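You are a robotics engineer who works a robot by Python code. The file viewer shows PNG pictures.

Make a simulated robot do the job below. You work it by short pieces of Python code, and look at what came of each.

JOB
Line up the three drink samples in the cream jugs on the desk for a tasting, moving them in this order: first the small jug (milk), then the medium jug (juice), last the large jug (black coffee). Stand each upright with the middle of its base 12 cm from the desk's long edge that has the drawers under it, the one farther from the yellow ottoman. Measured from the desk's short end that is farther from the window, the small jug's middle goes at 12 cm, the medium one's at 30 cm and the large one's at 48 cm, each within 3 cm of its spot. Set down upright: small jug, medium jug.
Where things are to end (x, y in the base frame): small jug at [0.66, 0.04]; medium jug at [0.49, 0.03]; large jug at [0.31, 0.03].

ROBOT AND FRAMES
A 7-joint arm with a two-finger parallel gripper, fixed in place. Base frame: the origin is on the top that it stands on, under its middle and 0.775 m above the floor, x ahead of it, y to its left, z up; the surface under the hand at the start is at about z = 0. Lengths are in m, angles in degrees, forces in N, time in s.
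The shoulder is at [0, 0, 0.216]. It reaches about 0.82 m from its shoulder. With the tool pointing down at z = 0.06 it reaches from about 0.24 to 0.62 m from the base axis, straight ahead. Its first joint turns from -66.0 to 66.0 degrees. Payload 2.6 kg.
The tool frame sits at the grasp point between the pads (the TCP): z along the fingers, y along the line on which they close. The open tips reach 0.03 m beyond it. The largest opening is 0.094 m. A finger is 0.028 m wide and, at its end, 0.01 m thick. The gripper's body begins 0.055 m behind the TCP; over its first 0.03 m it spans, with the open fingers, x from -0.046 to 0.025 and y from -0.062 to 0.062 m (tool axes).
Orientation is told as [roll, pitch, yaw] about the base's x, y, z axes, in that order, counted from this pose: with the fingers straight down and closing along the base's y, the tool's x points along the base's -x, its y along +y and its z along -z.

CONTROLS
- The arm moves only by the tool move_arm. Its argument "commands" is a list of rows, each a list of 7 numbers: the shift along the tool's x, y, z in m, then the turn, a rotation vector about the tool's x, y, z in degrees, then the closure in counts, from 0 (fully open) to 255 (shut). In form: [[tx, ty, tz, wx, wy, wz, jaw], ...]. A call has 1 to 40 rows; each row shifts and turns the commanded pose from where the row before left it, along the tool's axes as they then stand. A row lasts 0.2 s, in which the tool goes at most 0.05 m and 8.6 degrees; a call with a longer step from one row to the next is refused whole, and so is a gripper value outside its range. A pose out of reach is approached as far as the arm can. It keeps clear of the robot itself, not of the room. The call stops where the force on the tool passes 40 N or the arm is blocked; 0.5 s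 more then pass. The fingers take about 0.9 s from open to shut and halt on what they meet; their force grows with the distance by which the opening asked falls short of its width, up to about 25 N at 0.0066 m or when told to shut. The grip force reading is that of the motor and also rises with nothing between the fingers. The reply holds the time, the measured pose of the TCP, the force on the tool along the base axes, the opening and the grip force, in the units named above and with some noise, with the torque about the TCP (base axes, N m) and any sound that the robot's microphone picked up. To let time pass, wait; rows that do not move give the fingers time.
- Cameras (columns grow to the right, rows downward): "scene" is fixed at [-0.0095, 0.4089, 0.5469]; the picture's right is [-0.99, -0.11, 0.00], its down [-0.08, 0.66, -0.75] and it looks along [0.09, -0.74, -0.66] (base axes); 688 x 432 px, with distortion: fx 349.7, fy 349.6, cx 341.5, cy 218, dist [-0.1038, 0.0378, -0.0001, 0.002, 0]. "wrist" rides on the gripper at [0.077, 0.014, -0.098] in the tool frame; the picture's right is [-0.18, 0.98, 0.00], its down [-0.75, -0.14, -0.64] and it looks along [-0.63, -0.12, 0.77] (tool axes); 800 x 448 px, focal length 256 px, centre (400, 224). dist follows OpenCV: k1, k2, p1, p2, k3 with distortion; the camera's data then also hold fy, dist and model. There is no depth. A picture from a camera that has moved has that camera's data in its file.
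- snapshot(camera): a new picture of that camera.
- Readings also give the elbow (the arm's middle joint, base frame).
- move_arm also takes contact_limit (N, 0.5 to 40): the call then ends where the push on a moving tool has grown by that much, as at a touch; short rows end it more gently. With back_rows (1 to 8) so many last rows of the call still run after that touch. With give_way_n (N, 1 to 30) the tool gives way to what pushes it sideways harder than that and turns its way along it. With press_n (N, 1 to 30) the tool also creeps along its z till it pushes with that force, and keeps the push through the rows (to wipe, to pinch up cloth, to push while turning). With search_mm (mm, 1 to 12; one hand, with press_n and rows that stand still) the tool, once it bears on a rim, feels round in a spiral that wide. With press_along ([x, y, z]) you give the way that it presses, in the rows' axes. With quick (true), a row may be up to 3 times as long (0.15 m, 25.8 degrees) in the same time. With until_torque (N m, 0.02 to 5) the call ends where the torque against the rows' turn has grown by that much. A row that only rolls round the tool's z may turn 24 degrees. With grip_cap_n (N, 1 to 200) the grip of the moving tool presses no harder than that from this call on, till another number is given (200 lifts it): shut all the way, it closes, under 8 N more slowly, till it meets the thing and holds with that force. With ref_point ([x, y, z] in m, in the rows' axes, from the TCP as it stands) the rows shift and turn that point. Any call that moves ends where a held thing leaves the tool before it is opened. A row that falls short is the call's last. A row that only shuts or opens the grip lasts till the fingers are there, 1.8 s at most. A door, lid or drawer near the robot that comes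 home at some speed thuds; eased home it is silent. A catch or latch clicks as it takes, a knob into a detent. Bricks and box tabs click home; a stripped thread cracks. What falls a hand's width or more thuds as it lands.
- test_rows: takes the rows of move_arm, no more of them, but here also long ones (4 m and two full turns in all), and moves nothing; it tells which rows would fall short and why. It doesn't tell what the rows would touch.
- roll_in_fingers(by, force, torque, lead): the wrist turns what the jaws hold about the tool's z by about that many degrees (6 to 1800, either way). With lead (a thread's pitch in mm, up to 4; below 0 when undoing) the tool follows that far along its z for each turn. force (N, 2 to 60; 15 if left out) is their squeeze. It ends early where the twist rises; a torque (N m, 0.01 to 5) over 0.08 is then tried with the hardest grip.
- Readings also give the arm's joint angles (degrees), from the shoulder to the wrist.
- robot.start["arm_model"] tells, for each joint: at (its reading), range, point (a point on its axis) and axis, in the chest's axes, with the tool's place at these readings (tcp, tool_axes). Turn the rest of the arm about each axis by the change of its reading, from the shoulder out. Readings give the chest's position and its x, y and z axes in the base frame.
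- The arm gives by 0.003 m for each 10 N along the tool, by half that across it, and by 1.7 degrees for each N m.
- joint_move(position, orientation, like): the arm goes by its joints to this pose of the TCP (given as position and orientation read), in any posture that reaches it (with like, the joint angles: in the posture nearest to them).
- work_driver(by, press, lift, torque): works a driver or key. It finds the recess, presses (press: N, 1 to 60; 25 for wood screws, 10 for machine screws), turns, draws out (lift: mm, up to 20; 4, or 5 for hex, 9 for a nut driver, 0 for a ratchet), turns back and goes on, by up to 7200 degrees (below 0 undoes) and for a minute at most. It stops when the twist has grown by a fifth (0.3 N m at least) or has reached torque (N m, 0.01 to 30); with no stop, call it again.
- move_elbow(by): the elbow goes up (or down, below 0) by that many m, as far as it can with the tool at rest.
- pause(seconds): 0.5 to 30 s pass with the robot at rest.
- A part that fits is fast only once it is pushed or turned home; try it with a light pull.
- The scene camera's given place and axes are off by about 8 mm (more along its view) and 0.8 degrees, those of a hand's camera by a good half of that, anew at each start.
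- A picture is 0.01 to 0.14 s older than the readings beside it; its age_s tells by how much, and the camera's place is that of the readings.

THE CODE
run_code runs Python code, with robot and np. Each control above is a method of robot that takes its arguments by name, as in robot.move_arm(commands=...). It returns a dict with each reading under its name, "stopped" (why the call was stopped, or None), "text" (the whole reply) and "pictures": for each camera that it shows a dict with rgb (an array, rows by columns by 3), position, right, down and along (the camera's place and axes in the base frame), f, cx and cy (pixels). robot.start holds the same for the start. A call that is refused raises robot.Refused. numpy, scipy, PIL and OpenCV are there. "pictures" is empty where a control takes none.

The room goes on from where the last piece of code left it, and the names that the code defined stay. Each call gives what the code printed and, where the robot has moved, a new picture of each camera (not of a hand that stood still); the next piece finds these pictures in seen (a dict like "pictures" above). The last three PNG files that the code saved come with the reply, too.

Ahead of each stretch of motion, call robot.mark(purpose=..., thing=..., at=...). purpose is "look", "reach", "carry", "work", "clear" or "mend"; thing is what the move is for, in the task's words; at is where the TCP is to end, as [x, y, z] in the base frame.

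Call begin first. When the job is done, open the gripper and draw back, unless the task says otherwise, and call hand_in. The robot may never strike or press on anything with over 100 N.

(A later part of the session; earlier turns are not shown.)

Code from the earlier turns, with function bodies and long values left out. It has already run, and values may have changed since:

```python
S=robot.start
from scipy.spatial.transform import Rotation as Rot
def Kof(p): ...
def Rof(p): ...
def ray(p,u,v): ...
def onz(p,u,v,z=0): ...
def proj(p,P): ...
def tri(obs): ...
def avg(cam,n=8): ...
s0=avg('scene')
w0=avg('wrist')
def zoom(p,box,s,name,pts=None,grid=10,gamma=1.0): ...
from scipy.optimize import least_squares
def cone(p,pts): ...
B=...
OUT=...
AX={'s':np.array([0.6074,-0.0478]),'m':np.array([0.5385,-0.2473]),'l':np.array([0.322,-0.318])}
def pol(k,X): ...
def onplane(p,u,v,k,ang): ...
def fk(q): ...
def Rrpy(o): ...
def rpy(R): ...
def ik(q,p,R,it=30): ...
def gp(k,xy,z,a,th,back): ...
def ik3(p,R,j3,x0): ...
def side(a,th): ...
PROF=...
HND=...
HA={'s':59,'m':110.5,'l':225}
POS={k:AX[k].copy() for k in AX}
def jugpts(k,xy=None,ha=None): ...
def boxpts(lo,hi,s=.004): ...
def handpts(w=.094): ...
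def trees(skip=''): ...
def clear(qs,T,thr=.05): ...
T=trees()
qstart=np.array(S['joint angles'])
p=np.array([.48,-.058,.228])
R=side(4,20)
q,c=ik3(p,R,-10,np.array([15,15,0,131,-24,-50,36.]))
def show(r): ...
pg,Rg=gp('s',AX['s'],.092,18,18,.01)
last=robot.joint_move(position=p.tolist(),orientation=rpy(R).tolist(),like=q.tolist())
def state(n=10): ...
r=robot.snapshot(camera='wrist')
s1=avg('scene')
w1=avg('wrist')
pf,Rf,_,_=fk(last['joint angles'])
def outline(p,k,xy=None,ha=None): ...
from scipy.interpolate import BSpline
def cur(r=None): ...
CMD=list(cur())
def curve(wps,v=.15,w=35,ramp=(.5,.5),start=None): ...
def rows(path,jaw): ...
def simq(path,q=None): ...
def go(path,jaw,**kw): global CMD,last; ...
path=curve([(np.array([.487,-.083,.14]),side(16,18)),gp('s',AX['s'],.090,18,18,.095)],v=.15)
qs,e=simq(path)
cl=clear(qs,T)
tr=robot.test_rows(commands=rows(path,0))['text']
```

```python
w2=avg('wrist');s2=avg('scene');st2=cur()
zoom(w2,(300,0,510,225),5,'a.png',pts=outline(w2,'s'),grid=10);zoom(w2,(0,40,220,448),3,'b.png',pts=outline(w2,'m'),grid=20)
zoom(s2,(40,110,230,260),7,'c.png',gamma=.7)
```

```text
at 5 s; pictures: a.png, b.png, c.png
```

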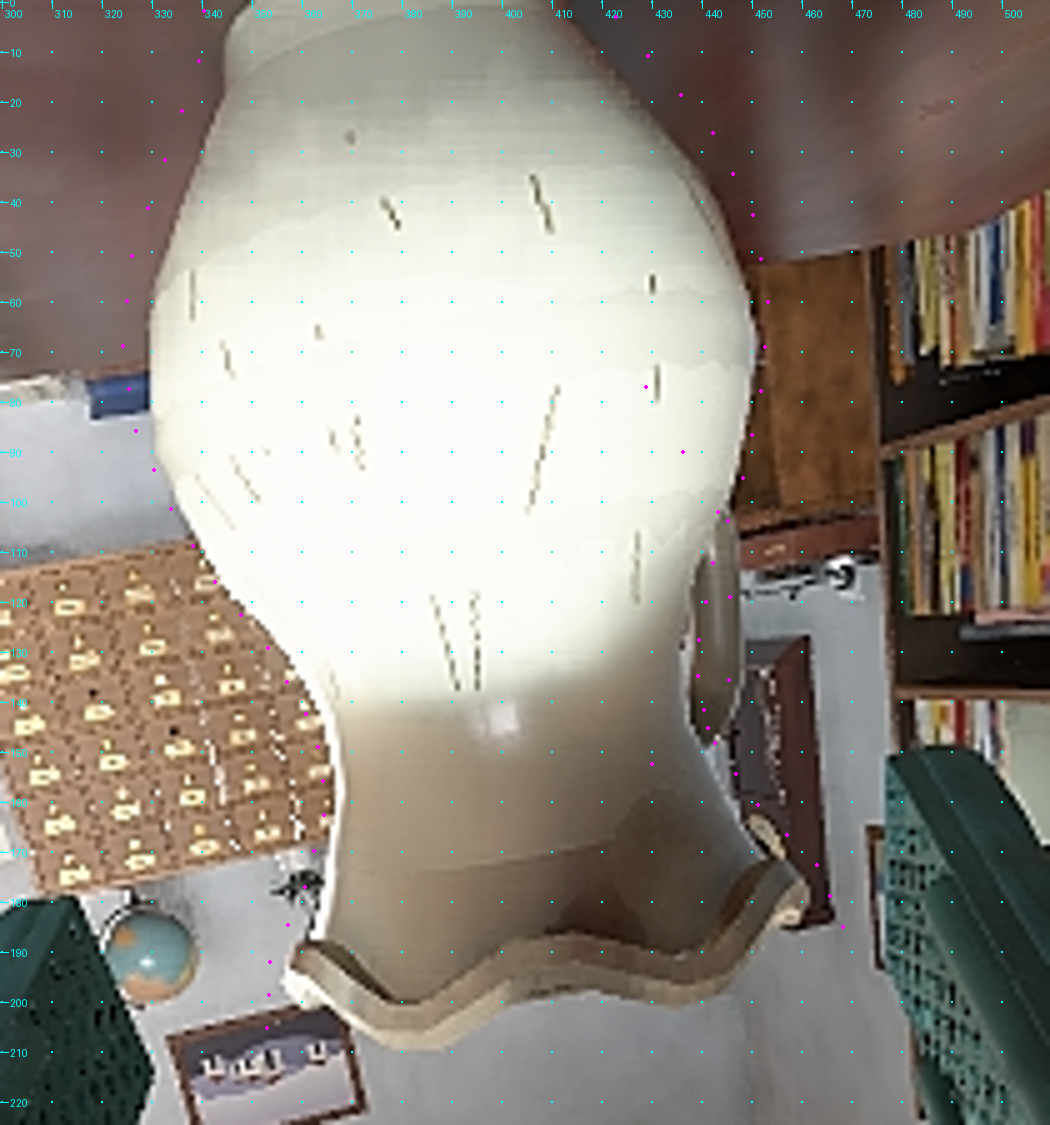

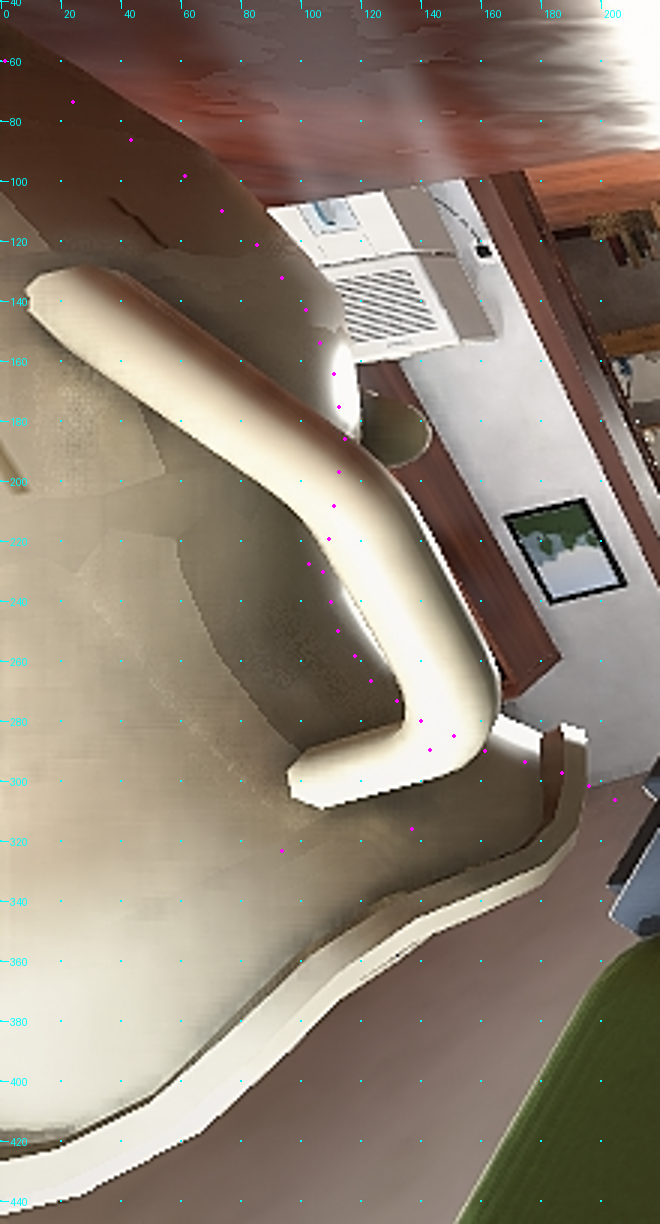

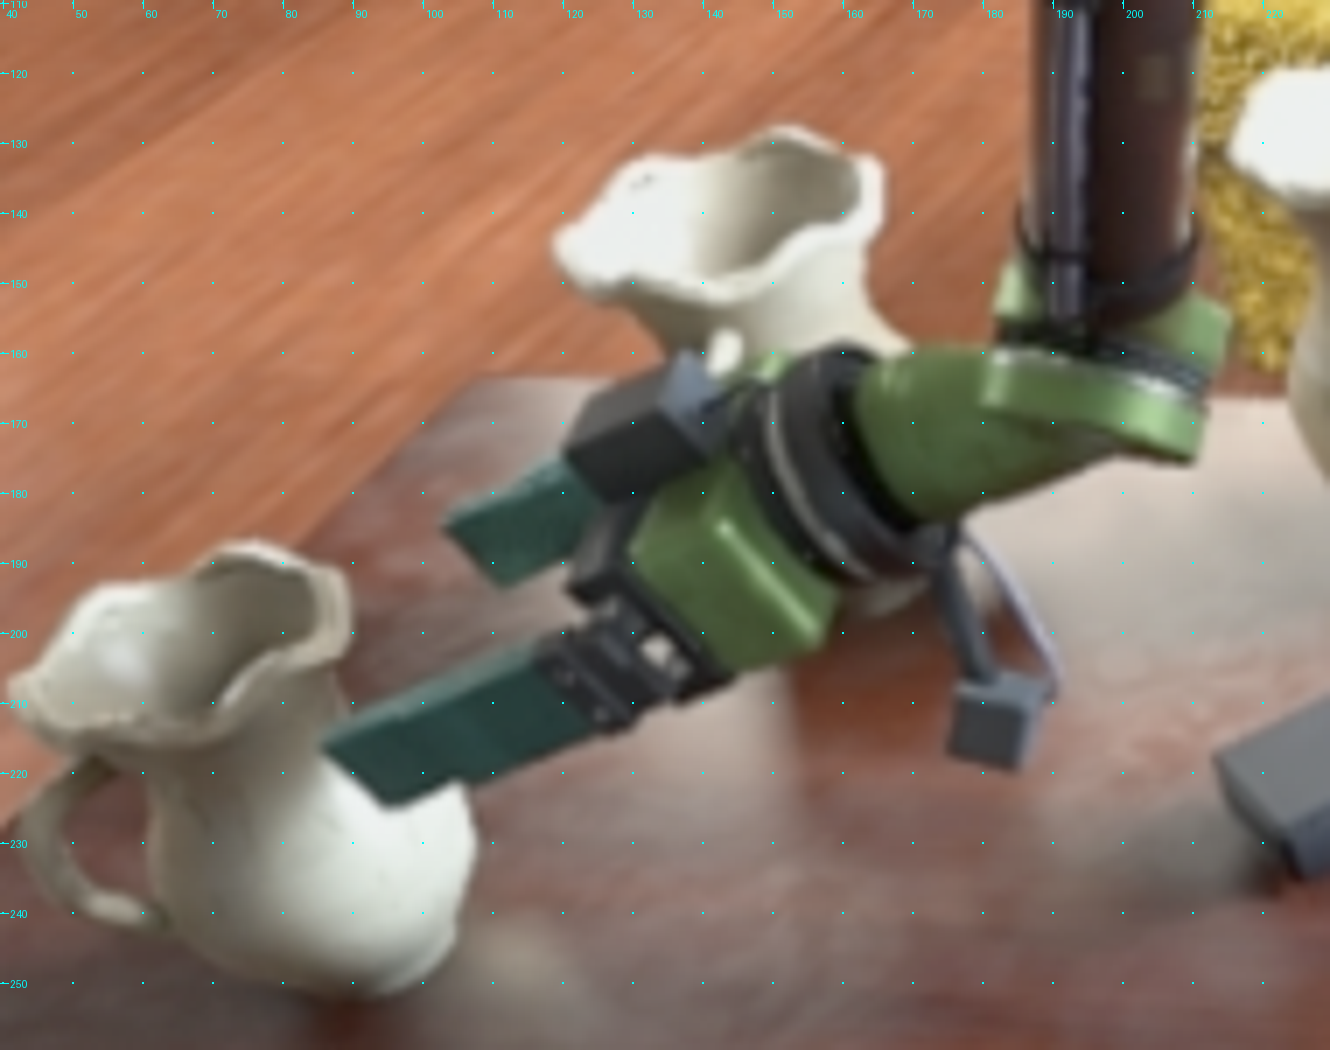

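```python
from scipy.interpolate import CubicSpline
def corr(p,x):
    R=Rof(p);R2=Rot.from_rotvec(x[3:]).as_matrix()@R;q=dict(p);q['position']=p['position']+R.T@x[:3];q['right'],q['down'],q['along']=R2;return q
V={'s0':s0,'w0':w0,'w1':w1,'w2':w2}
TP={'0':fk(qstart)[:2],'1':(pf,Rf),'2':st2}
# (view, tool pose, x sign, y, pixel)
FO=[('w0','0',1,.047,(477,151)),('w0','0',-1,.047,(476.5,192)),('w0','0',1,-.047,(314,178.5)),('w0','0',-1,-.047,(330.3,212)),
('s0','0',-1,.056,(105.5,160.8)),('s0','0',1,.056,(119.3,161.2)),('s0','0',1,.047,(122.3,158.5)),('s0','0',-1,-.047,(140,131.5)),('s0','0',1,-.047,(152.5,131.8)),
('s0','1',-1,.056,(65,174)),('s0','1',1,.056,(76.3,185.2)),('s0','2',-1,.056,(86,216.5)),('s0','2',1,.056,(95,225.2)),('s0','2',-1,-.047,(103,185)),('s0','2',1,-.047,(111.3,193.5))]
FP={'orn':dict(s0=(132,173.3),w0=(330,230),w1=(149,22),w2=(130,183)),'h0':dict(s0=(153.3,186),w0=(328,188.3),w2=(24,138)),'h1':dict(s0=(147,180.3),w0=(335,194.5),w2=(113,203)),
'h2':dict(s0=(142,164),w1=(132.5,56),w2=(150,281)),'h3':dict(s0=(143.5,158),w1=(114,75),w2=(106,299)),'corner':dict(s0=(106.5,163.5),w1=(160.5,38.5)),'box':dict(s0=(213.3,217.8),w0=(332,34))}
SIL={'s':dict(s0=OUT['s']['R'][3:]+OUT['s']['L'][7:],w0=B['s'][1],w1=[(342.5,0),(346,10),(347.3,19),(346,33),(415.5,0),(419,8),(423,15)],
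 w2=[(344.5,10),(344,18),(340,30),(334,48),(330,62),(329.5,76),(331,90),(335,101),(342,114),(350,123),(358,132),(364,142),(366.7,157),(365.5,170),(363,182),(412,2),(419,13),(430,24),(440,37),(447,51),(450.5,66),(450,78),(447,94),(441,109),(437,121),(436,131),(437.3,143),(441,152),(447,161)]),
'm':dict(s0=OUT['m']['R'][3:]+OUT['m']['L'][6:],w0=B['m'][1],w1=[(141.5,0),(141.5,12),(139.5,26),(143,70),(152,83),(163,97)],w2=[(0,48),(30,66),(67,88),(89,108),(108,130),(117,152),(120,172)]),
'l':dict(s0=OUT['l']['R'][3:]+OUT['l']['L'][5:],w0=B['l'][1])}
KZ={'s':np.linspace(0,.12,13),'m':np.linspace(0,.15,13),'l':np.linspace(0,.16,13)}
_nc={}
def nrm(v,pts):
    key=(v,tuple(map(tuple,pts)))
    if key not in _nc:_nc[key]=np.array([Rof(V[v])@ray(V[v],*q) for q in pts])
    return _nc[key]
def unpack(x):
    C={v:corr(p,x[:6] if v[0]=='s' else x[6:12]) for v,p in V.items()};i=14;F={};J={}
    for n in FP:F[n]=x[i:i+3];i+=3
    for k in SIL:J[k]=x[i:i+15];i+=15
    return C,F,J
def silres(c,D,xy,zz,rr):
    D=D@Rof(c);o=c['position'];t0=((np.r_[xy,zz[-1]/2]-o)@D.T)[:,None]+np.linspace(-.1,.1,201)
    X=o+t0[...,None]*D[:,None];d=np.linalg.norm(X[...,:2]-xy,axis=2)-np.interp(X[...,2],zz,rr)
    d=np.maximum(d,np.maximum(-X[...,2],X[...,2]-zz[-1]));return d.min(1)/t0[:,100]*c['f']
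def resid(x,parts=False):
    C,F,J=unpack(x);o={}
    o['prior']=np.r_[x[:3]/.007,x[3:6]/.012,x[6:9]/.004,x[9:12]/.007,(x[12]-.0128)/.001,(x[13]-.03)/.001]
    o['fing']=np.concatenate([(proj(C[v],TP[t][0]+TP[t][1]@[sx*x[12],y,x[13]])[0]-uv)/(1.2 if v[0]=='w' else .6) for v,t,sx,y,uv in FO])
    for n,ob in FP.items():o[n]=np.concatenate([(proj(C[v],F[n])[0]-uv)/(.7 if v[0]=='s' else 1 if v=='w0' else 3) for v,uv in ob.items()])
    o['z']=np.array([F['corner'][2]/.002])
    for k,ob in SIL.items():
        zz=np.linspace(0,KZ[k][-1],60);rr=CubicSpline(KZ[k],J[k][2:])(zz)
        for v,pts in ob.items():o[k+v]=(silres(C[v],nrm(v,pts),J[k][:2],zz,rr)-(.6 if v[0]=='s' else .2))/(.8 if v[0]=='s' else 1.5)
        o[k+'p']=np.r_[(J[k][2:]-np.interp(KZ[k],*PROF0[k]))/.01,np.diff(J[k][2:],3)/.004]
    return o if parts else np.concatenate(list(o.values()))
import copy;PROF0=copy.deepcopy(PROF)
def ba():
    global XB,C,F,J
    x0=np.r_[np.zeros(12),.0128,.03,np.concatenate([tri([(V[v],*uv) for v,uv in ob.items()])[0] for ob in FP.values()]),np.concatenate([np.r_[AX[k],np.interp(KZ[k],*PROF0[k])] for k in SIL])]
    r=least_squares(resid,x0,x_scale=.003,loss='soft_l1',max_nfev=30);XB=r.x;C,F,J=unpack(XB)
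    print(XB[:14],{k:round(float(np.sqrt(np.mean(v**2))),2) for k,v in resid(XB,True).items()})
    for k in J:AX[k]=J[k][:2].copy();print(k,J[k][:2],np.c_[KZ[k],J[k][2:]].T)
    for n in F:print(n,F[n],pol('l' if n[0]=='L' else 'm',F[n]))
ba()
```

```text
[-0.0008  0.0047  0.012  -0.0072  0.0073  0.0018  0.0003  0.0022 -0.0073
  0.0038 -0.0037 -0.      0.0129  0.0289] {'prior': 0.83, 'fing': 0.76, 'orn': 0.39, 'h0': 0.53, 'h1': 0.15, 'h2': 0.82, 'h3': 0.42, 'corner': 0.27, 'box': 0.5, 'z': 0.06, 'ss0': 0.68, 'sw0': 0.49, 'sw1': 0.26, 'sw2': 0.36, 'sp': 0.35, 'ms0': 0.49, 'mw0': 0.39, 'mw1': 0.24, 'mw2': 0.34, 'mp': 0.38, 'ls0': 0.39, 'lw0': 0.22, 'lp': 0.37}
s [ 0.6078 -0.0468] [[0.     0.01   0.02   0.03   0.04   0.05   0.06   0.07   0.08   0.09
  0.1    0.11   0.12  ]
 [0.0207 0.0254 0.0324 0.0391 0.0427 0.043  0.0403 0.0355 0.0302 0.0279
  0.0293 0.0332 0.0383]]
m [ 0.5446 -0.251 ] [[0.     0.0125 0.025  0.0375 0.05   0.0625 0.075  0.0875 0.1    0.1125
  0.125  0.1375 0.15  ]
 [0.0234 0.0311 0.0401 0.0481 0.0517 0.0515 0.0482 0.0418 0.0355 0.0335
  0.0356 0.0412 0.0505]]
l [ 0.3263 -0.3202] [[0.     0.0133 0.0267 0.04   0.0533 0.0667 0.08   0.0933 0.1067 0.12
  0.1333 0.1467 0.16  ]
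 [0.0303 0.0385 0.0481 0.0546 0.0566 0.0542 0.0481 0.0411 0.0368 0.0363
  0.0393 0.0458 0.0556]]
orn [ 0.5833 -0.2171  0.0809] [ 0.0514 41.2675  0.0809]
h0 [ 0.525  -0.2018  0.0579] [  0.0531 111.7168   0.0579]
h1 [ 0.5209 -0.1856  0.0851] [  0.0696 109.926    0.0851]
h2 [ 0.5252 -0.1934  0.1219] [  0.0608 108.6569   0.1219]
h3 [ 0.5315 -0.2163  0.1265] [  0.0371 110.6267   0.1265]
corner [ 0.8015 -0.3689 -0.0001] [  0.2827 -24.6501  -0.0001]
box [ 0.3524 -0.1413  0.0248] [  0.2213 150.2781   0.0248]
at 5 s; pictures: none, as the robot has not moved
```

```python
for k in 'sml':
    POS[k]=AX[k].copy();zz=np.linspace(0,KZ[k][-1],40);rr=CubicSpline(KZ[k],J[k][2:])(zz);PROF[k]=(np.r_[zz,zz[-1]+.01],np.r_[rr,rr[-1]+.005])
HND['m']=[(.037,.1265),(.061,.122),(.0696,.085),(.053,.058)];HA['m']=109.7
T=trees()
pg,Rg=gp('s',AX['s'],.0915,18,18,.009)
path=curve([(pg,Rg)],v=.09)
qs,e=simq(path);cl=clear(qs,T,.04);print(len(path),e,qs[-1].round(),cl)
assert min(v[0] for v in cl.values())>.007
go(path+[path[-1]]*2,[0]*(len(path)+1)+[255],grip_cap_n=22);
```

```text
8 8.898952203169415e-06 [ 10.  47.  -6. 101. -28. -58.  41.] {('fing', 's'): (0.0127, 5), ('cam', 'desk'): (0.0247, 7), ('body', 's'): (0.0111, 7)}
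{'stopped': None, 'clock': 8.3, 'position': [0.6003, -0.052, 0.0954], 'orientation': [0.0, -72.3, 18.0], 'wrist_force': [-0.7, 0.6, 1.2], 'torque': [-0.02, 0.0, 0.0], 'width': 0.0685, 'grip_force': 19.8, 'joint angles': [10.6, 47.5, -5.1, 100.9, -28.6, -57.3, 40.9]} ['mean force: [-0.21, 0.53, 0.01]', "joints allow a turn about the tool's z of: [260.0, -310.0]"]
 aim [ 0.5996 -0.0495  0.0943] [  0. -72.  18.] fk [ 0.6008 -0.0503  0.0955] rot err [ 0.1205 -0.2419 -0.0443]
at 8 s; pictures: scene, wrist
```

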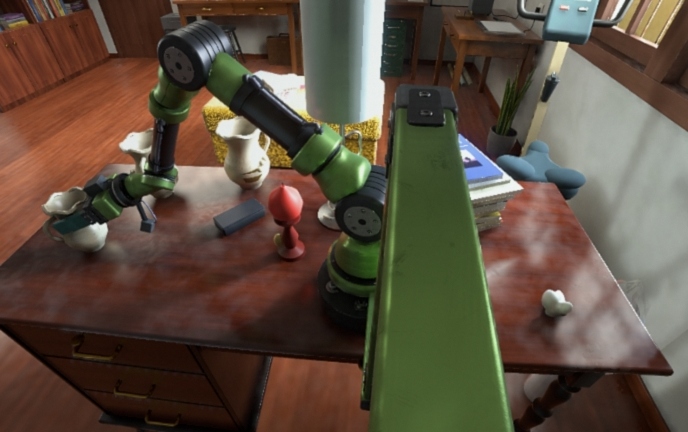

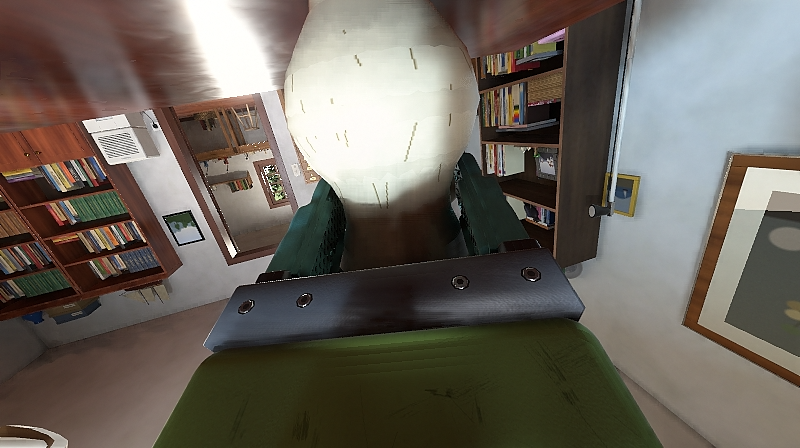

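```python
def cam(n): p=avg(n);return corr(p,XB[:6] if n=='scene' else XB[6:12])
w3=cam('wrist');s3=cam('scene');st3=cur()
zoom(w3,(250,0,550,290),4,'a.png',pts=outline(w3,'s'),grid=20);zoom(s3,(30,160,180,265),9,'b.png',gamma=.7,pts=outline(s3,'s'))
for n,uv in dict(e1=(0,318),e2=(360,362),e3=(0,264),c=(106.5,163.5),nr=(672,374)).items(): print(n,onz(C['s0'],*uv))
for uv in [(582,0),(549,200)]: print(uv,onz(C['w0'],*uv))
```

```text
e1 [0.6668 0.1519 0.    ]
e2 [-0.0039  0.1402  0.    ]
e3 [0.7861 0.0335 0.    ]
c [ 0.8012 -0.3681  0.    ]
nr [-0.5039  0.1124  0.    ]
(582, 0) [0.3748 0.1393 0.    ]
(549, 200) [0.6534 0.1539 0.    ]
at 8 s; pictures: a.png, b.png
```

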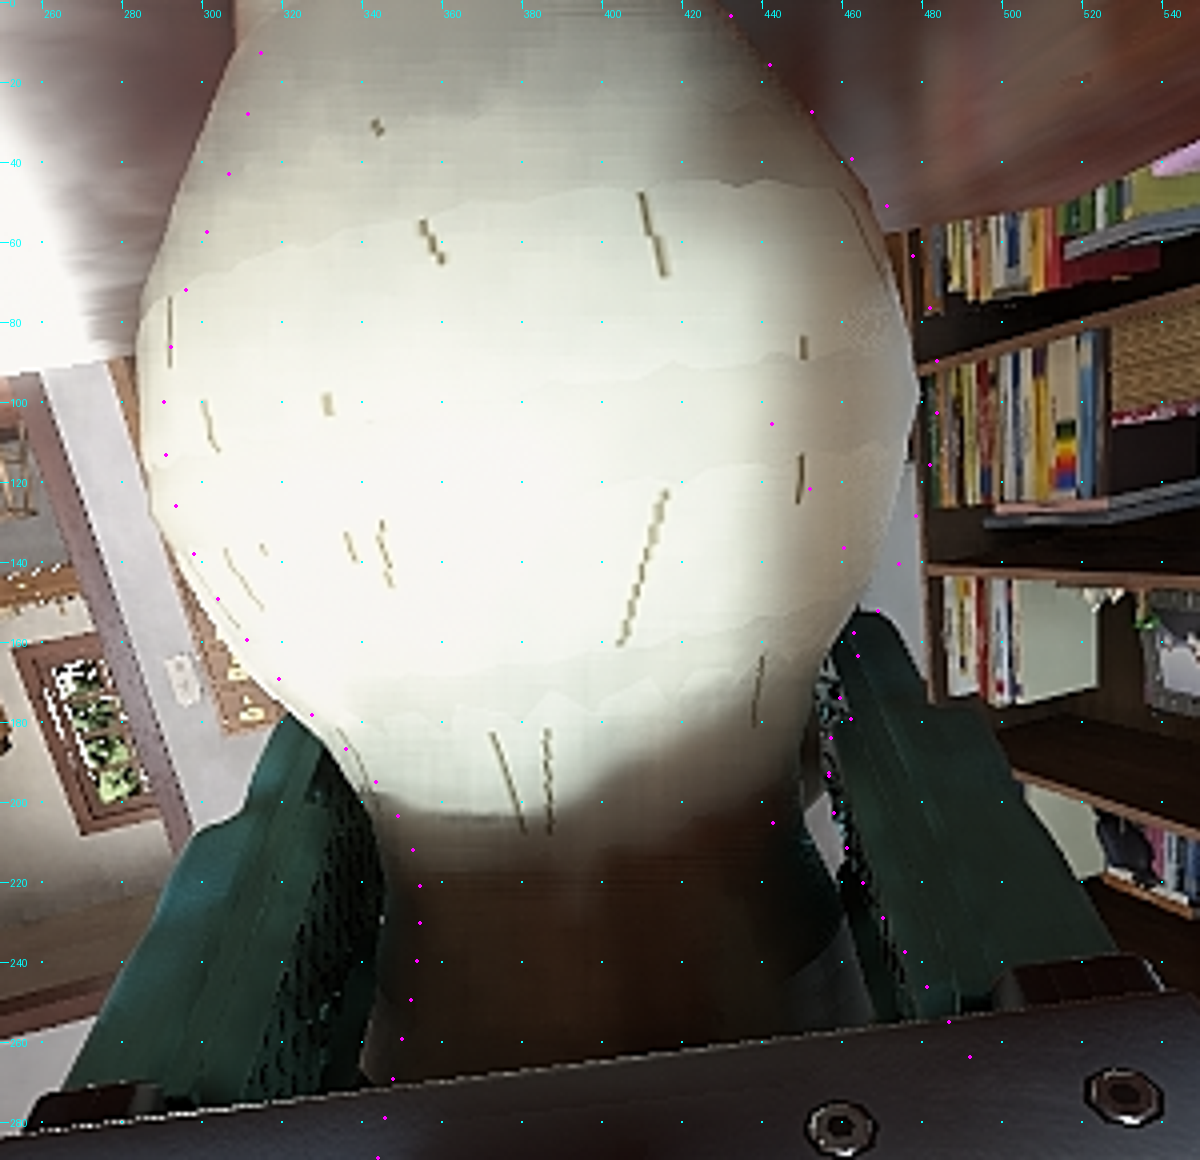

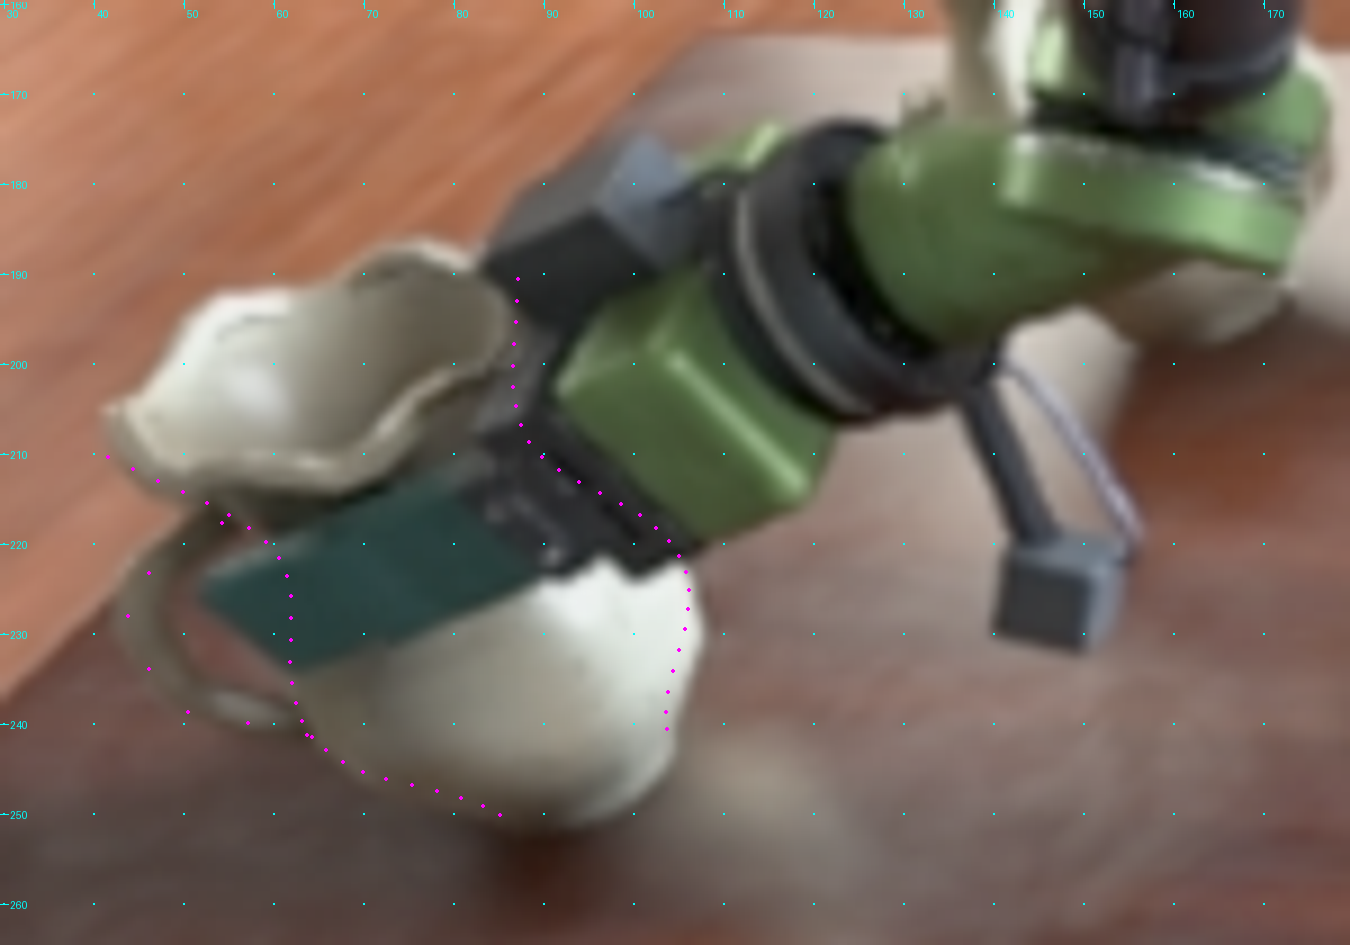

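```python
TG={'s':np.array([.663,.037]),'m':np.array([.487,.030]),'l':np.array([.308,.027])}
def held(k,xy): return CMD[1].T@(np.r_[xy,0]-CMD[0])
hs=held('s',AX['s']+[.0008,-.0024])
Rt=side(8,18);pt=np.r_[TG['s'],0]-Rt@hs
up=lambda z:np.array([0,0,z])
path=curve([(CMD[0]+up(.035),CMD[1]),(pt+up(.035),Rt),(pt+up(.009),Rt)],v=.09,ramp=(.8,.8))
qs,e=simq(path);cl=clear(qs,trees('s'));print(pt,len(path),e,qs[-1].round(),cl);tr=robot.test_rows(commands=rows(path,255))['text'];print(tr)
assert 'every row' in tr
robot.mark(purpose='carry',thing='small jug',at=pt.round(3).tolist())
go(path,255);
```

```text
[0.6542 0.0383 0.0943] 12 6.5075117350617325e-06 [ -8.  50.  -9.  93.  -2. -42.  26.] {('body', 'm'): (0.0489, 0), ('back', 'm'): (0.047, 0), ('cam', 'desk'): (0.0256, 0)}
every row is in reach
{'stopped': None, 'clock': 10.9, 'position': [0.6556, 0.038, 0.1027], 'orientation': [-0.6, -72.0, 8.6], 'wrist_force': [-0.4, 0.0, -4.2], 'torque': [-0.02, 0.0, 0.05], 'width': 0.0678, 'grip_force': 22.1, 'joint angles': [-8.9, 50.6, -10.2, 92.3, -2.3, -41.7, 27.0]} ["joints allow a turn about the tool's z of: [290.0, -310.0]"]
 aim [0.6542 0.0383 0.1033] [  0. -72.   8.] fk [0.6551 0.0386 0.1031] rot err [-0.2346 -0.017  -0.0057]
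at 11 s; pictures: scene, wrist
```

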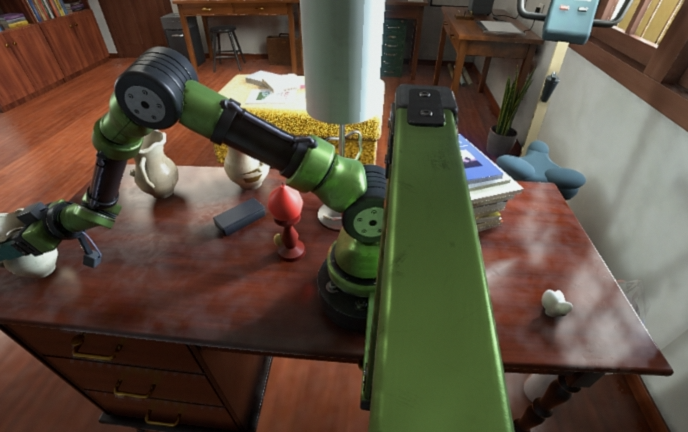

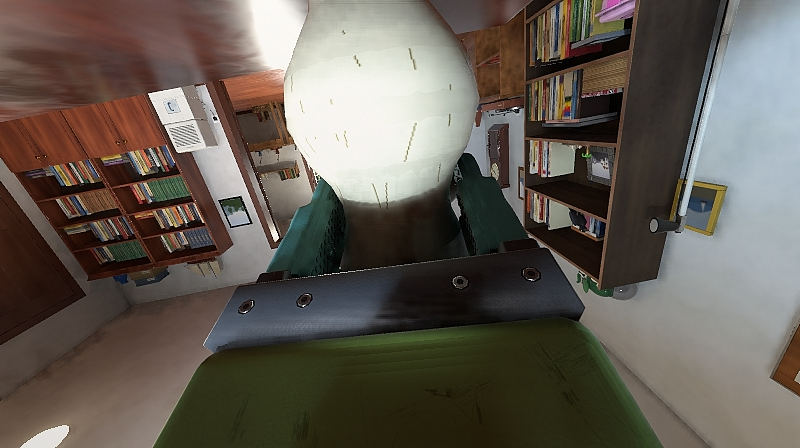

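```python
path=curve([(pt-up(.0003),Rt)],v=.015,ramp=(.3,.5))
go(path,255,contact_limit=6);
```

```text
{'stopped': None, 'clock': 12.3, 'position': [0.6566, 0.0383, 0.0965], 'orientation': [-0.6, -72.1, 8.7], 'wrist_force': [-1.4, 0.1, -1.1], 'torque': [0.01, -0.07, -0.02], 'width': 0.0678, 'grip_force': 22.0, 'joint angles': [-8.6, 51.8, -10.0, 91.9, -1.7, -42.8, 27.0]} ["joints allow a turn about the tool's z of: [290.0, -310.0]"]
 aim [0.6542 0.0383 0.094 ] [  0. -72.   8.] fk [0.6557 0.0374 0.0951] rot err [-0.1737 -0.1358  0.0211]
at 12 s; pictures: scene, wrist
```

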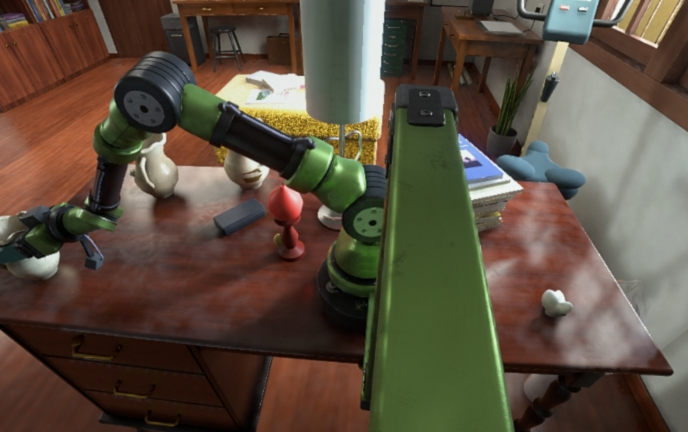

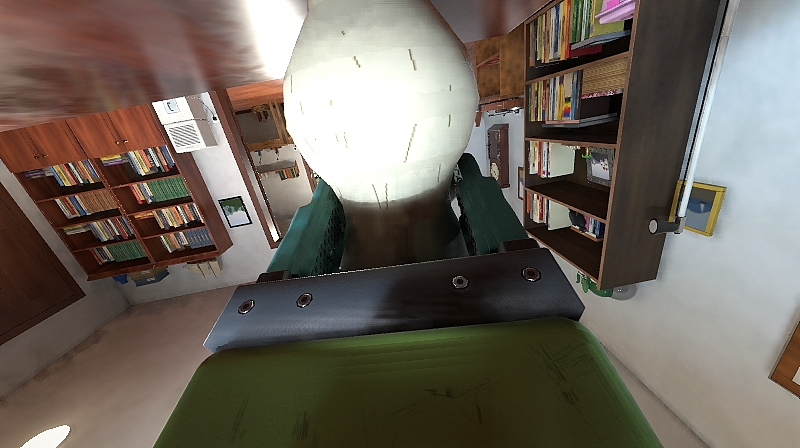

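```python
POS['s']=TG['s']+[.001,0];HA['s']=47;T=trees()
pb=CMD[0]-CMD[1][:,2]*.07
p1=[tuple(CMD)]+curve([(pb,CMD[1])],v=.13,ramp=(.5,.3))
am,thm,zm=-50,8,.1135
pre=gp('m',AX['m'],zm,am,thm,.125);pgm=gp('m',AX['m'],zm,am,thm,.016)
p2=curve([(np.array([.51,.01,.135]),side(-5,15)),(gp('m',AX['m'],zm,am,thm,.175)[0],side(am+4,thm+1)),pre],v=.18,w=40,ramp=(.3,.6),start=p1[-1])
qs,e=simq(p1+p2);cl=clear(qs,T);print(len(p1),len(p2),e,qs[-1].round(),cl);tr=robot.test_rows(commands=rows(p1+p2+[pgm],0))['text'];print(tr)
assert 'every row' in tr and min(v[0] for v in cl.values())>.009
robot.mark(purpose='clear',thing='small jug',at=pb.round(3).tolist())
r=go(p1,0)
if not r['stopped']:
    robot.mark(purpose='reach',thing='medium jug',at=pgm[0].round(3).tolist())
    go(p2,0)
```

```text
6 11 9.084583319788822e-06 [-18.  40. -21. 123.  76. -71.  12.] {('fing', 's'): (0.0102, 1), ('body', 's'): (0.0118, 0), ('back', 's'): (0.0419, 0), ('cam', 'desk'): (0.0244, 0), ('fing', 'm'): (0.039, 16)}
every row is in reach
{'stopped': None, 'clock': 14.5, 'position': [0.5895, 0.0282, 0.1149], 'orientation': [-0.6, -72.1, 8.6], 'wrist_force': [0.8, -1.4, 0.0], 'torque': [0.01, -0.01, 0.0], 'width': 0.094, 'grip_force': 0.1, 'joint angles': [-8.3, 41.3, -9.8, 109.6, 1.0, -51.2, 26.4]} ["joints allow a turn about the tool's z of: [280.0, -310.0]"]
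 aim [0.5882 0.029  0.1156] [  0. -72.   8.] fk [0.5894 0.0281 0.1149] rot err [-0.1477 -0.1117 -0.0156]
{'stopped': None, 'clock': 17.0, 'position': [0.4648, -0.1571, 0.1306], 'orientation': [0.5, -82.3, -50.4], 'wrist_force': [0.2, -0.3, 0.2], 'torque': [-0.03, -0.03, -0.02], 'width': 0.094, 'grip_force': 0.0, 'joint angles': [-18.8, 40.5, -22.2, 123.6, 75.3, -70.9, 13.3]} ["joints allow a turn about the tool's z of: [160.0, -340.0]"]
 aim [ 0.4651 -0.1562  0.1309] [  0. -82. -50.] fk [ 0.465  -0.1569  0.131 ] rot err [-0.1962 -0.2671  0.1657]
at 17 s; pictures: scene, wrist
```

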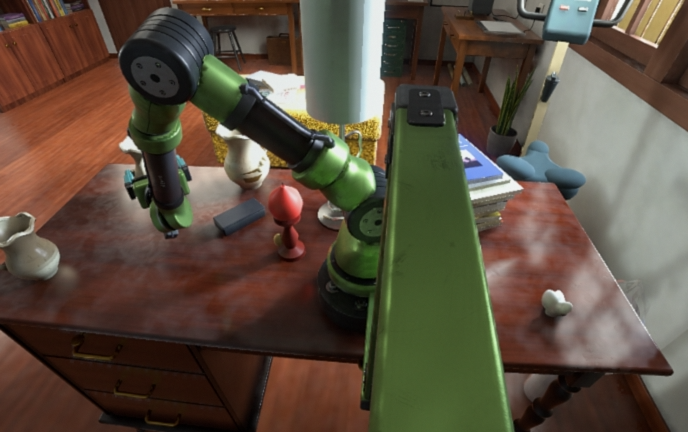

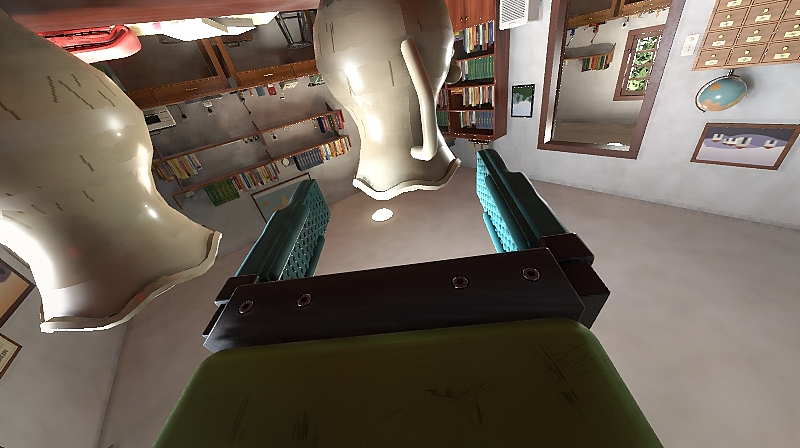

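```python
V['w4']=avg('wrist');w4=corr(V['w4'],XB[6:12]);s4=cam('scene')
zoom(w4,(290,0,500,215),5,'a.png',pts=outline(w4,'m'),grid=10,gamma=.7);zoom(w4,(0,0,240,345),4,'b.png',pts=outline(w4,'l'),grid=20,gamma=.7);zoom(s4,(0,195,100,295),9,'c.png',gamma=.7,pts=outline(s4,'s'))
```

```text
at 17 s; pictures: a.png, b.png, c.png
```

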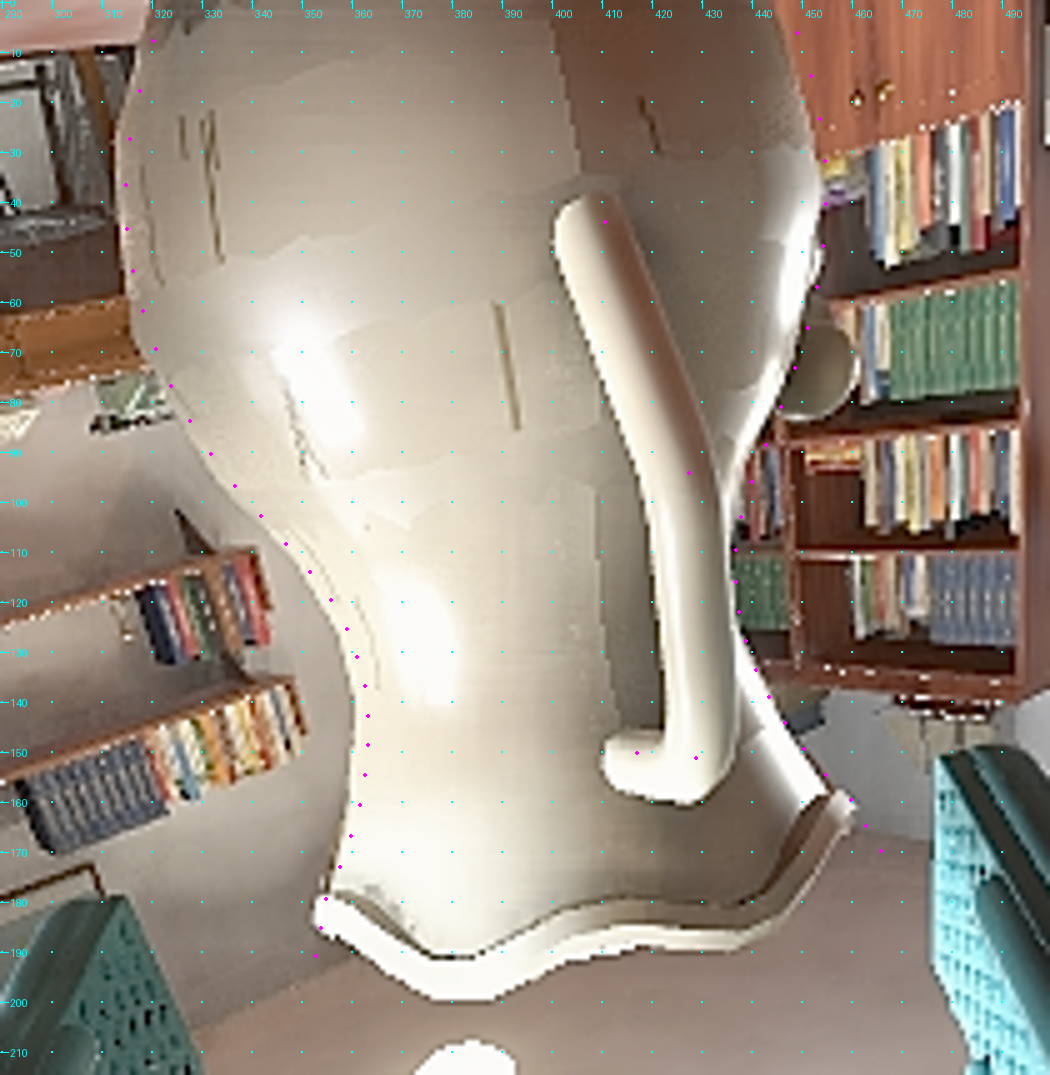

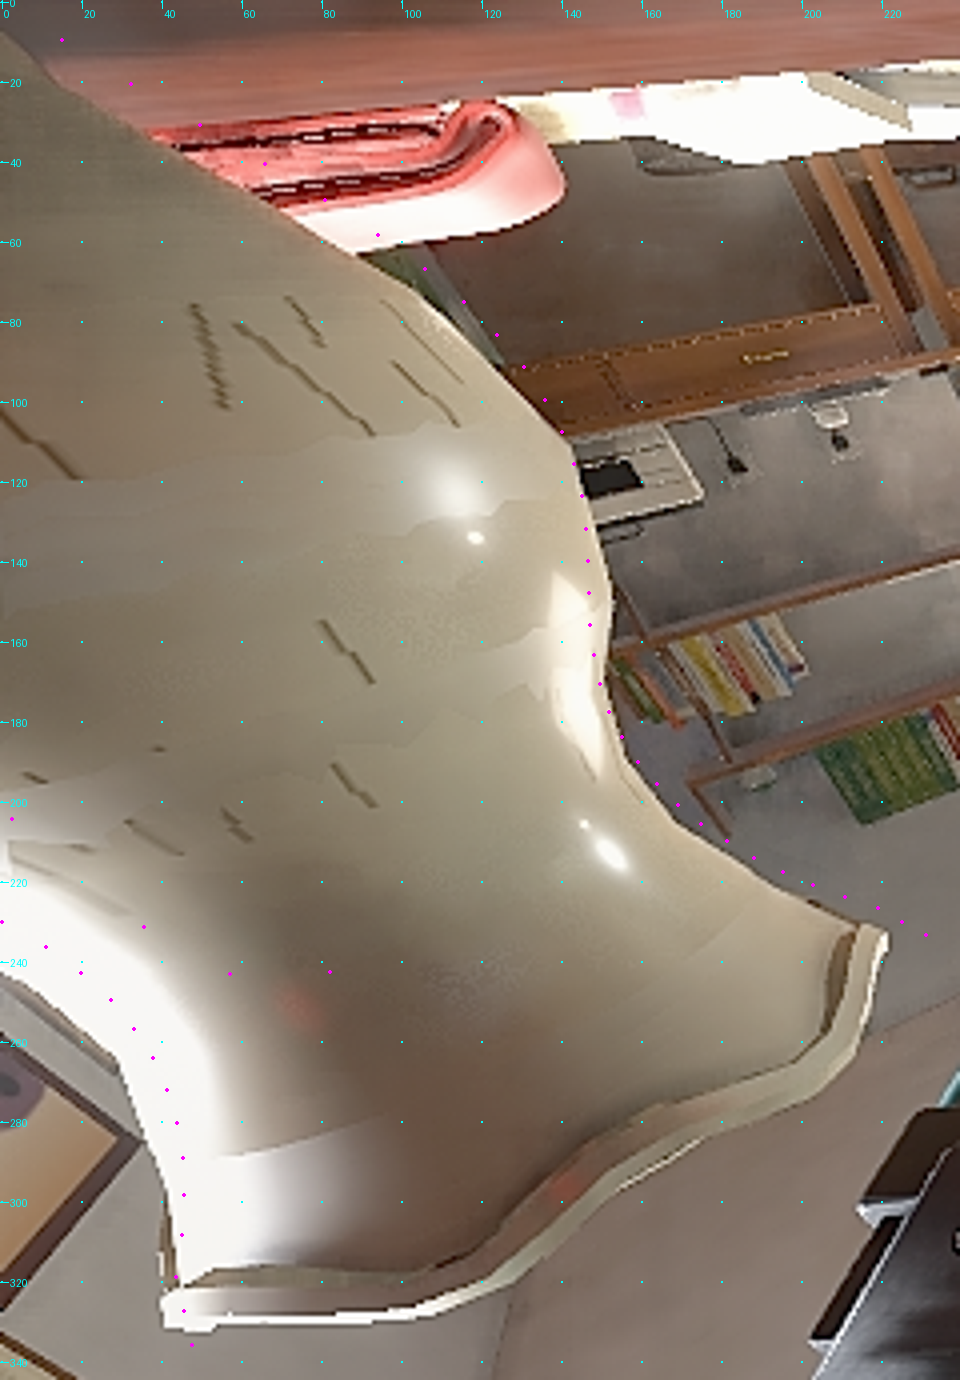

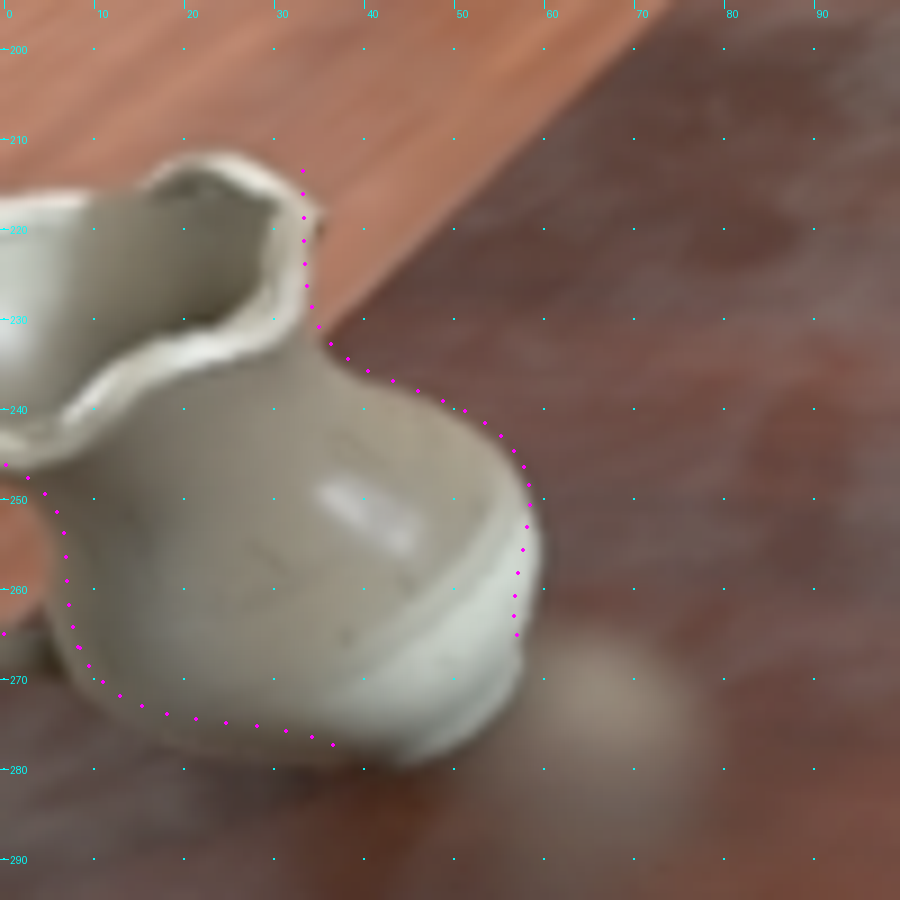

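```python
FP['orn']['w4']=(450.5,73.5);FP['h0']['w4']=(407.5,45);FP['h1']['w4']=(425,94);FP['h2']['w4']=(428.5,152);FP['h3']['w4']=(416,152)
SIL['m']['w4']=[(319.5,0),(315.5,14),(312.7,28),(313.3,46),(316,65),(322,78),(331,93),(340,104),(349,114),(357,126),(360.3,140),(359.7,160),(356.5,174),(444.5,0),(449,15),(453.3,32),(454,50),(450,64),(445,79),(439,90),(436,100),(435.5,112),(437.5,126),(445,140),(454,155)]
SIL['l']['w4']=[(0,7),(15,21),(37,34),(60,47),(88,63),(104,73),(124,91),(142,110),(148,130),(152.5,149),(151,170),(156,188),(168,204),(192,220),(0,242),(15,252),(29,265),(36,283),(41,298)]
ba()
def upd(ks):
    for k in ks:
        POS[k]=AX[k].copy();zz=np.linspace(0,KZ[k][-1],40);rr=CubicSpline(KZ[k],J[k][2:])(zz);PROF[k]=(np.r_[zz,zz[-1]+.008],np.r_[rr,rr[-1]+.004])
upd('ml');HND['m']=[tuple(pol('m',F[n])[[0,2]]) for n in('h3','h2','h1','h0')];HA['m']=pol('m',F['h1'])[1];T=trees()
for a in(-50,-48):
  for bk in(.015,.017):
    g=gp('m',AX['m'],zm,a,thm,bk);qs,e=simq(curve([g]));print(a,bk,g[0],clear(qs,T,.04))
```

```text
[-0.002   0.0033  0.0105 -0.007   0.0043  0.0045  0.0007  0.003  -0.0079
  0.0003 -0.0024 -0.0018  0.0129  0.0285] {'prior': 0.85, 'fing': 0.82, 'orn': 0.48, 'h0': 0.49, 'h1': 0.18, 'h2': 0.78, 'h3': 0.44, 'corner': 0.28, 'box': 0.56, 'z': 0.11, 'ss0': 0.66, 'sw0': 0.43, 'sw1': 0.34, 'sw2': 0.35, 'sp': 0.35, 'ms0': 0.52, 'mw0': 0.36, 'mw1': 0.23, 'mw2': 0.37, 'mw4': 0.37, 'mp': 0.41, 'ls0': 0.52, 'lw0': 0.13, 'lw4': 0.49, 'lp': 0.46}
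s [ 0.607  -0.0467] [[0.     0.01   0.02   0.03   0.04   0.05   0.06   0.07   0.08   0.09
  0.1    0.11   0.12  ]
 [0.021  0.0256 0.0327 0.0393 0.0428 0.043  0.0402 0.0353 0.0301 0.0279
  0.0294 0.0333 0.0386]]
m [ 0.5437 -0.2514] [[0.     0.0125 0.025  0.0375 0.05   0.0625 0.075  0.0875 0.1    0.1125
  0.125  0.1375 0.15  ]
 [0.0235 0.0314 0.0407 0.0485 0.0519 0.0519 0.0484 0.0414 0.0353 0.0339
  0.0364 0.0416 0.0485]]
l [ 0.3241 -0.3171] [[0.     0.0133 0.0267 0.04   0.0533 0.0667 0.08   0.0933 0.1067 0.12
  0.1333 0.1467 0.16  ]
 [0.0288 0.0345 0.0444 0.0529 0.0567 0.0558 0.0506 0.0434 0.0382 0.0368
  0.0391 0.0446 0.0532]]
orn [ 0.5821 -0.2172  0.0807] [ 0.0514 41.6531  0.0807]
h0 [ 0.5242 -0.2017  0.0578] [  0.0533 111.3856   0.0578]
h1 [ 0.5202 -0.1856  0.0849] [  0.0698 109.6529   0.0849]
h2 [ 0.5238 -0.1929  0.1218] [  0.0617 108.7416   0.1218]
h3 [ 0.5306 -0.2161  0.1265] [  0.0376 110.2786   0.1265]
corner [ 0.7986 -0.3675 -0.0002] [  0.2802 -24.4939  -0.0002]
box [ 0.3512 -0.1407  0.026 ] [  0.222  150.0909   0.026 ]
-50 0.015 [ 0.5341 -0.24    0.1156] {('fing', 'm'): (0.0088, 4), ('cam', 'desk'): (0.0258, 6), ('body', 'm'): (0.0055, 6), ('back', 'm'): (0.0348, 6)}
-50 0.017 [ 0.5328 -0.2385  0.1159] {('fing', 'm'): (0.0088, 4), ('cam', 'desk'): (0.0261, 6), ('body', 'm'): (0.0075, 6), ('back', 'm'): (0.0368, 6)}
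-48 0.015 [ 0.5337 -0.2403  0.1156] {('fing', 'm'): (0.0084, 4), ('cam', 'desk'): (0.0258, 6), ('body', 'm'): (0.0063, 6), ('back', 'm'): (0.0356, 6)}
-48 0.017 [ 0.5324 -0.2388  0.1159] {('fing', 'm'): (0.0084, 4), ('cam', 'desk'): (0.0261, 6), ('body', 'm'): (0.0083, 6), ('back', 'm'): (0.0376, 6)}
at 17 s; pictures: none, as the robot has not moved
```

```python
zm=.1115;am=-49
pgm=gp('m',AX['m'],zm,am,thm,.0155)
path=curve([pgm],v=.09,ramp=(.5,1.0))
go(path+[path[-1]]*2,[0]*(len(path)+1)+[255],grip_cap_n=25);
w5=cam('wrist');s5=cam('scene')
zoom(w5,(230,0,570,300),4,'a.png',pts=outline(w5,'m'),grid=20,gamma=.6);zoom(s5,(100,110,220,230),8,'b.png',gamma=.7,pts=outline(s5,'m'))
```

```text
{'stopped': None, 'clock': 20.5, 'position': [0.5345, -0.2413, 0.115], 'orientation': [-1.2, -82.2, -47.6], 'wrist_force': [0.5, 2.4, -0.5], 'torque': [0.01, 0.01, 0.05], 'width': 0.076, 'grip_force': 24.8, 'joint angles': [-6.3, 50.8, -24.0, 105.0, 61.7, -59.0, 10.5]} ['mean force: [0.56, 0.46, -0.24]', "joints allow a turn about the tool's z of: [210.0, -330.0]"]
 aim [ 0.5336 -0.2398  0.1137] [ -0. -82. -49.] fk [ 0.5351 -0.2412  0.1145] rot err [-0.2992  0.008   0.226 ]
at 20 s; pictures: scene, wrist, a.png, b.png
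```

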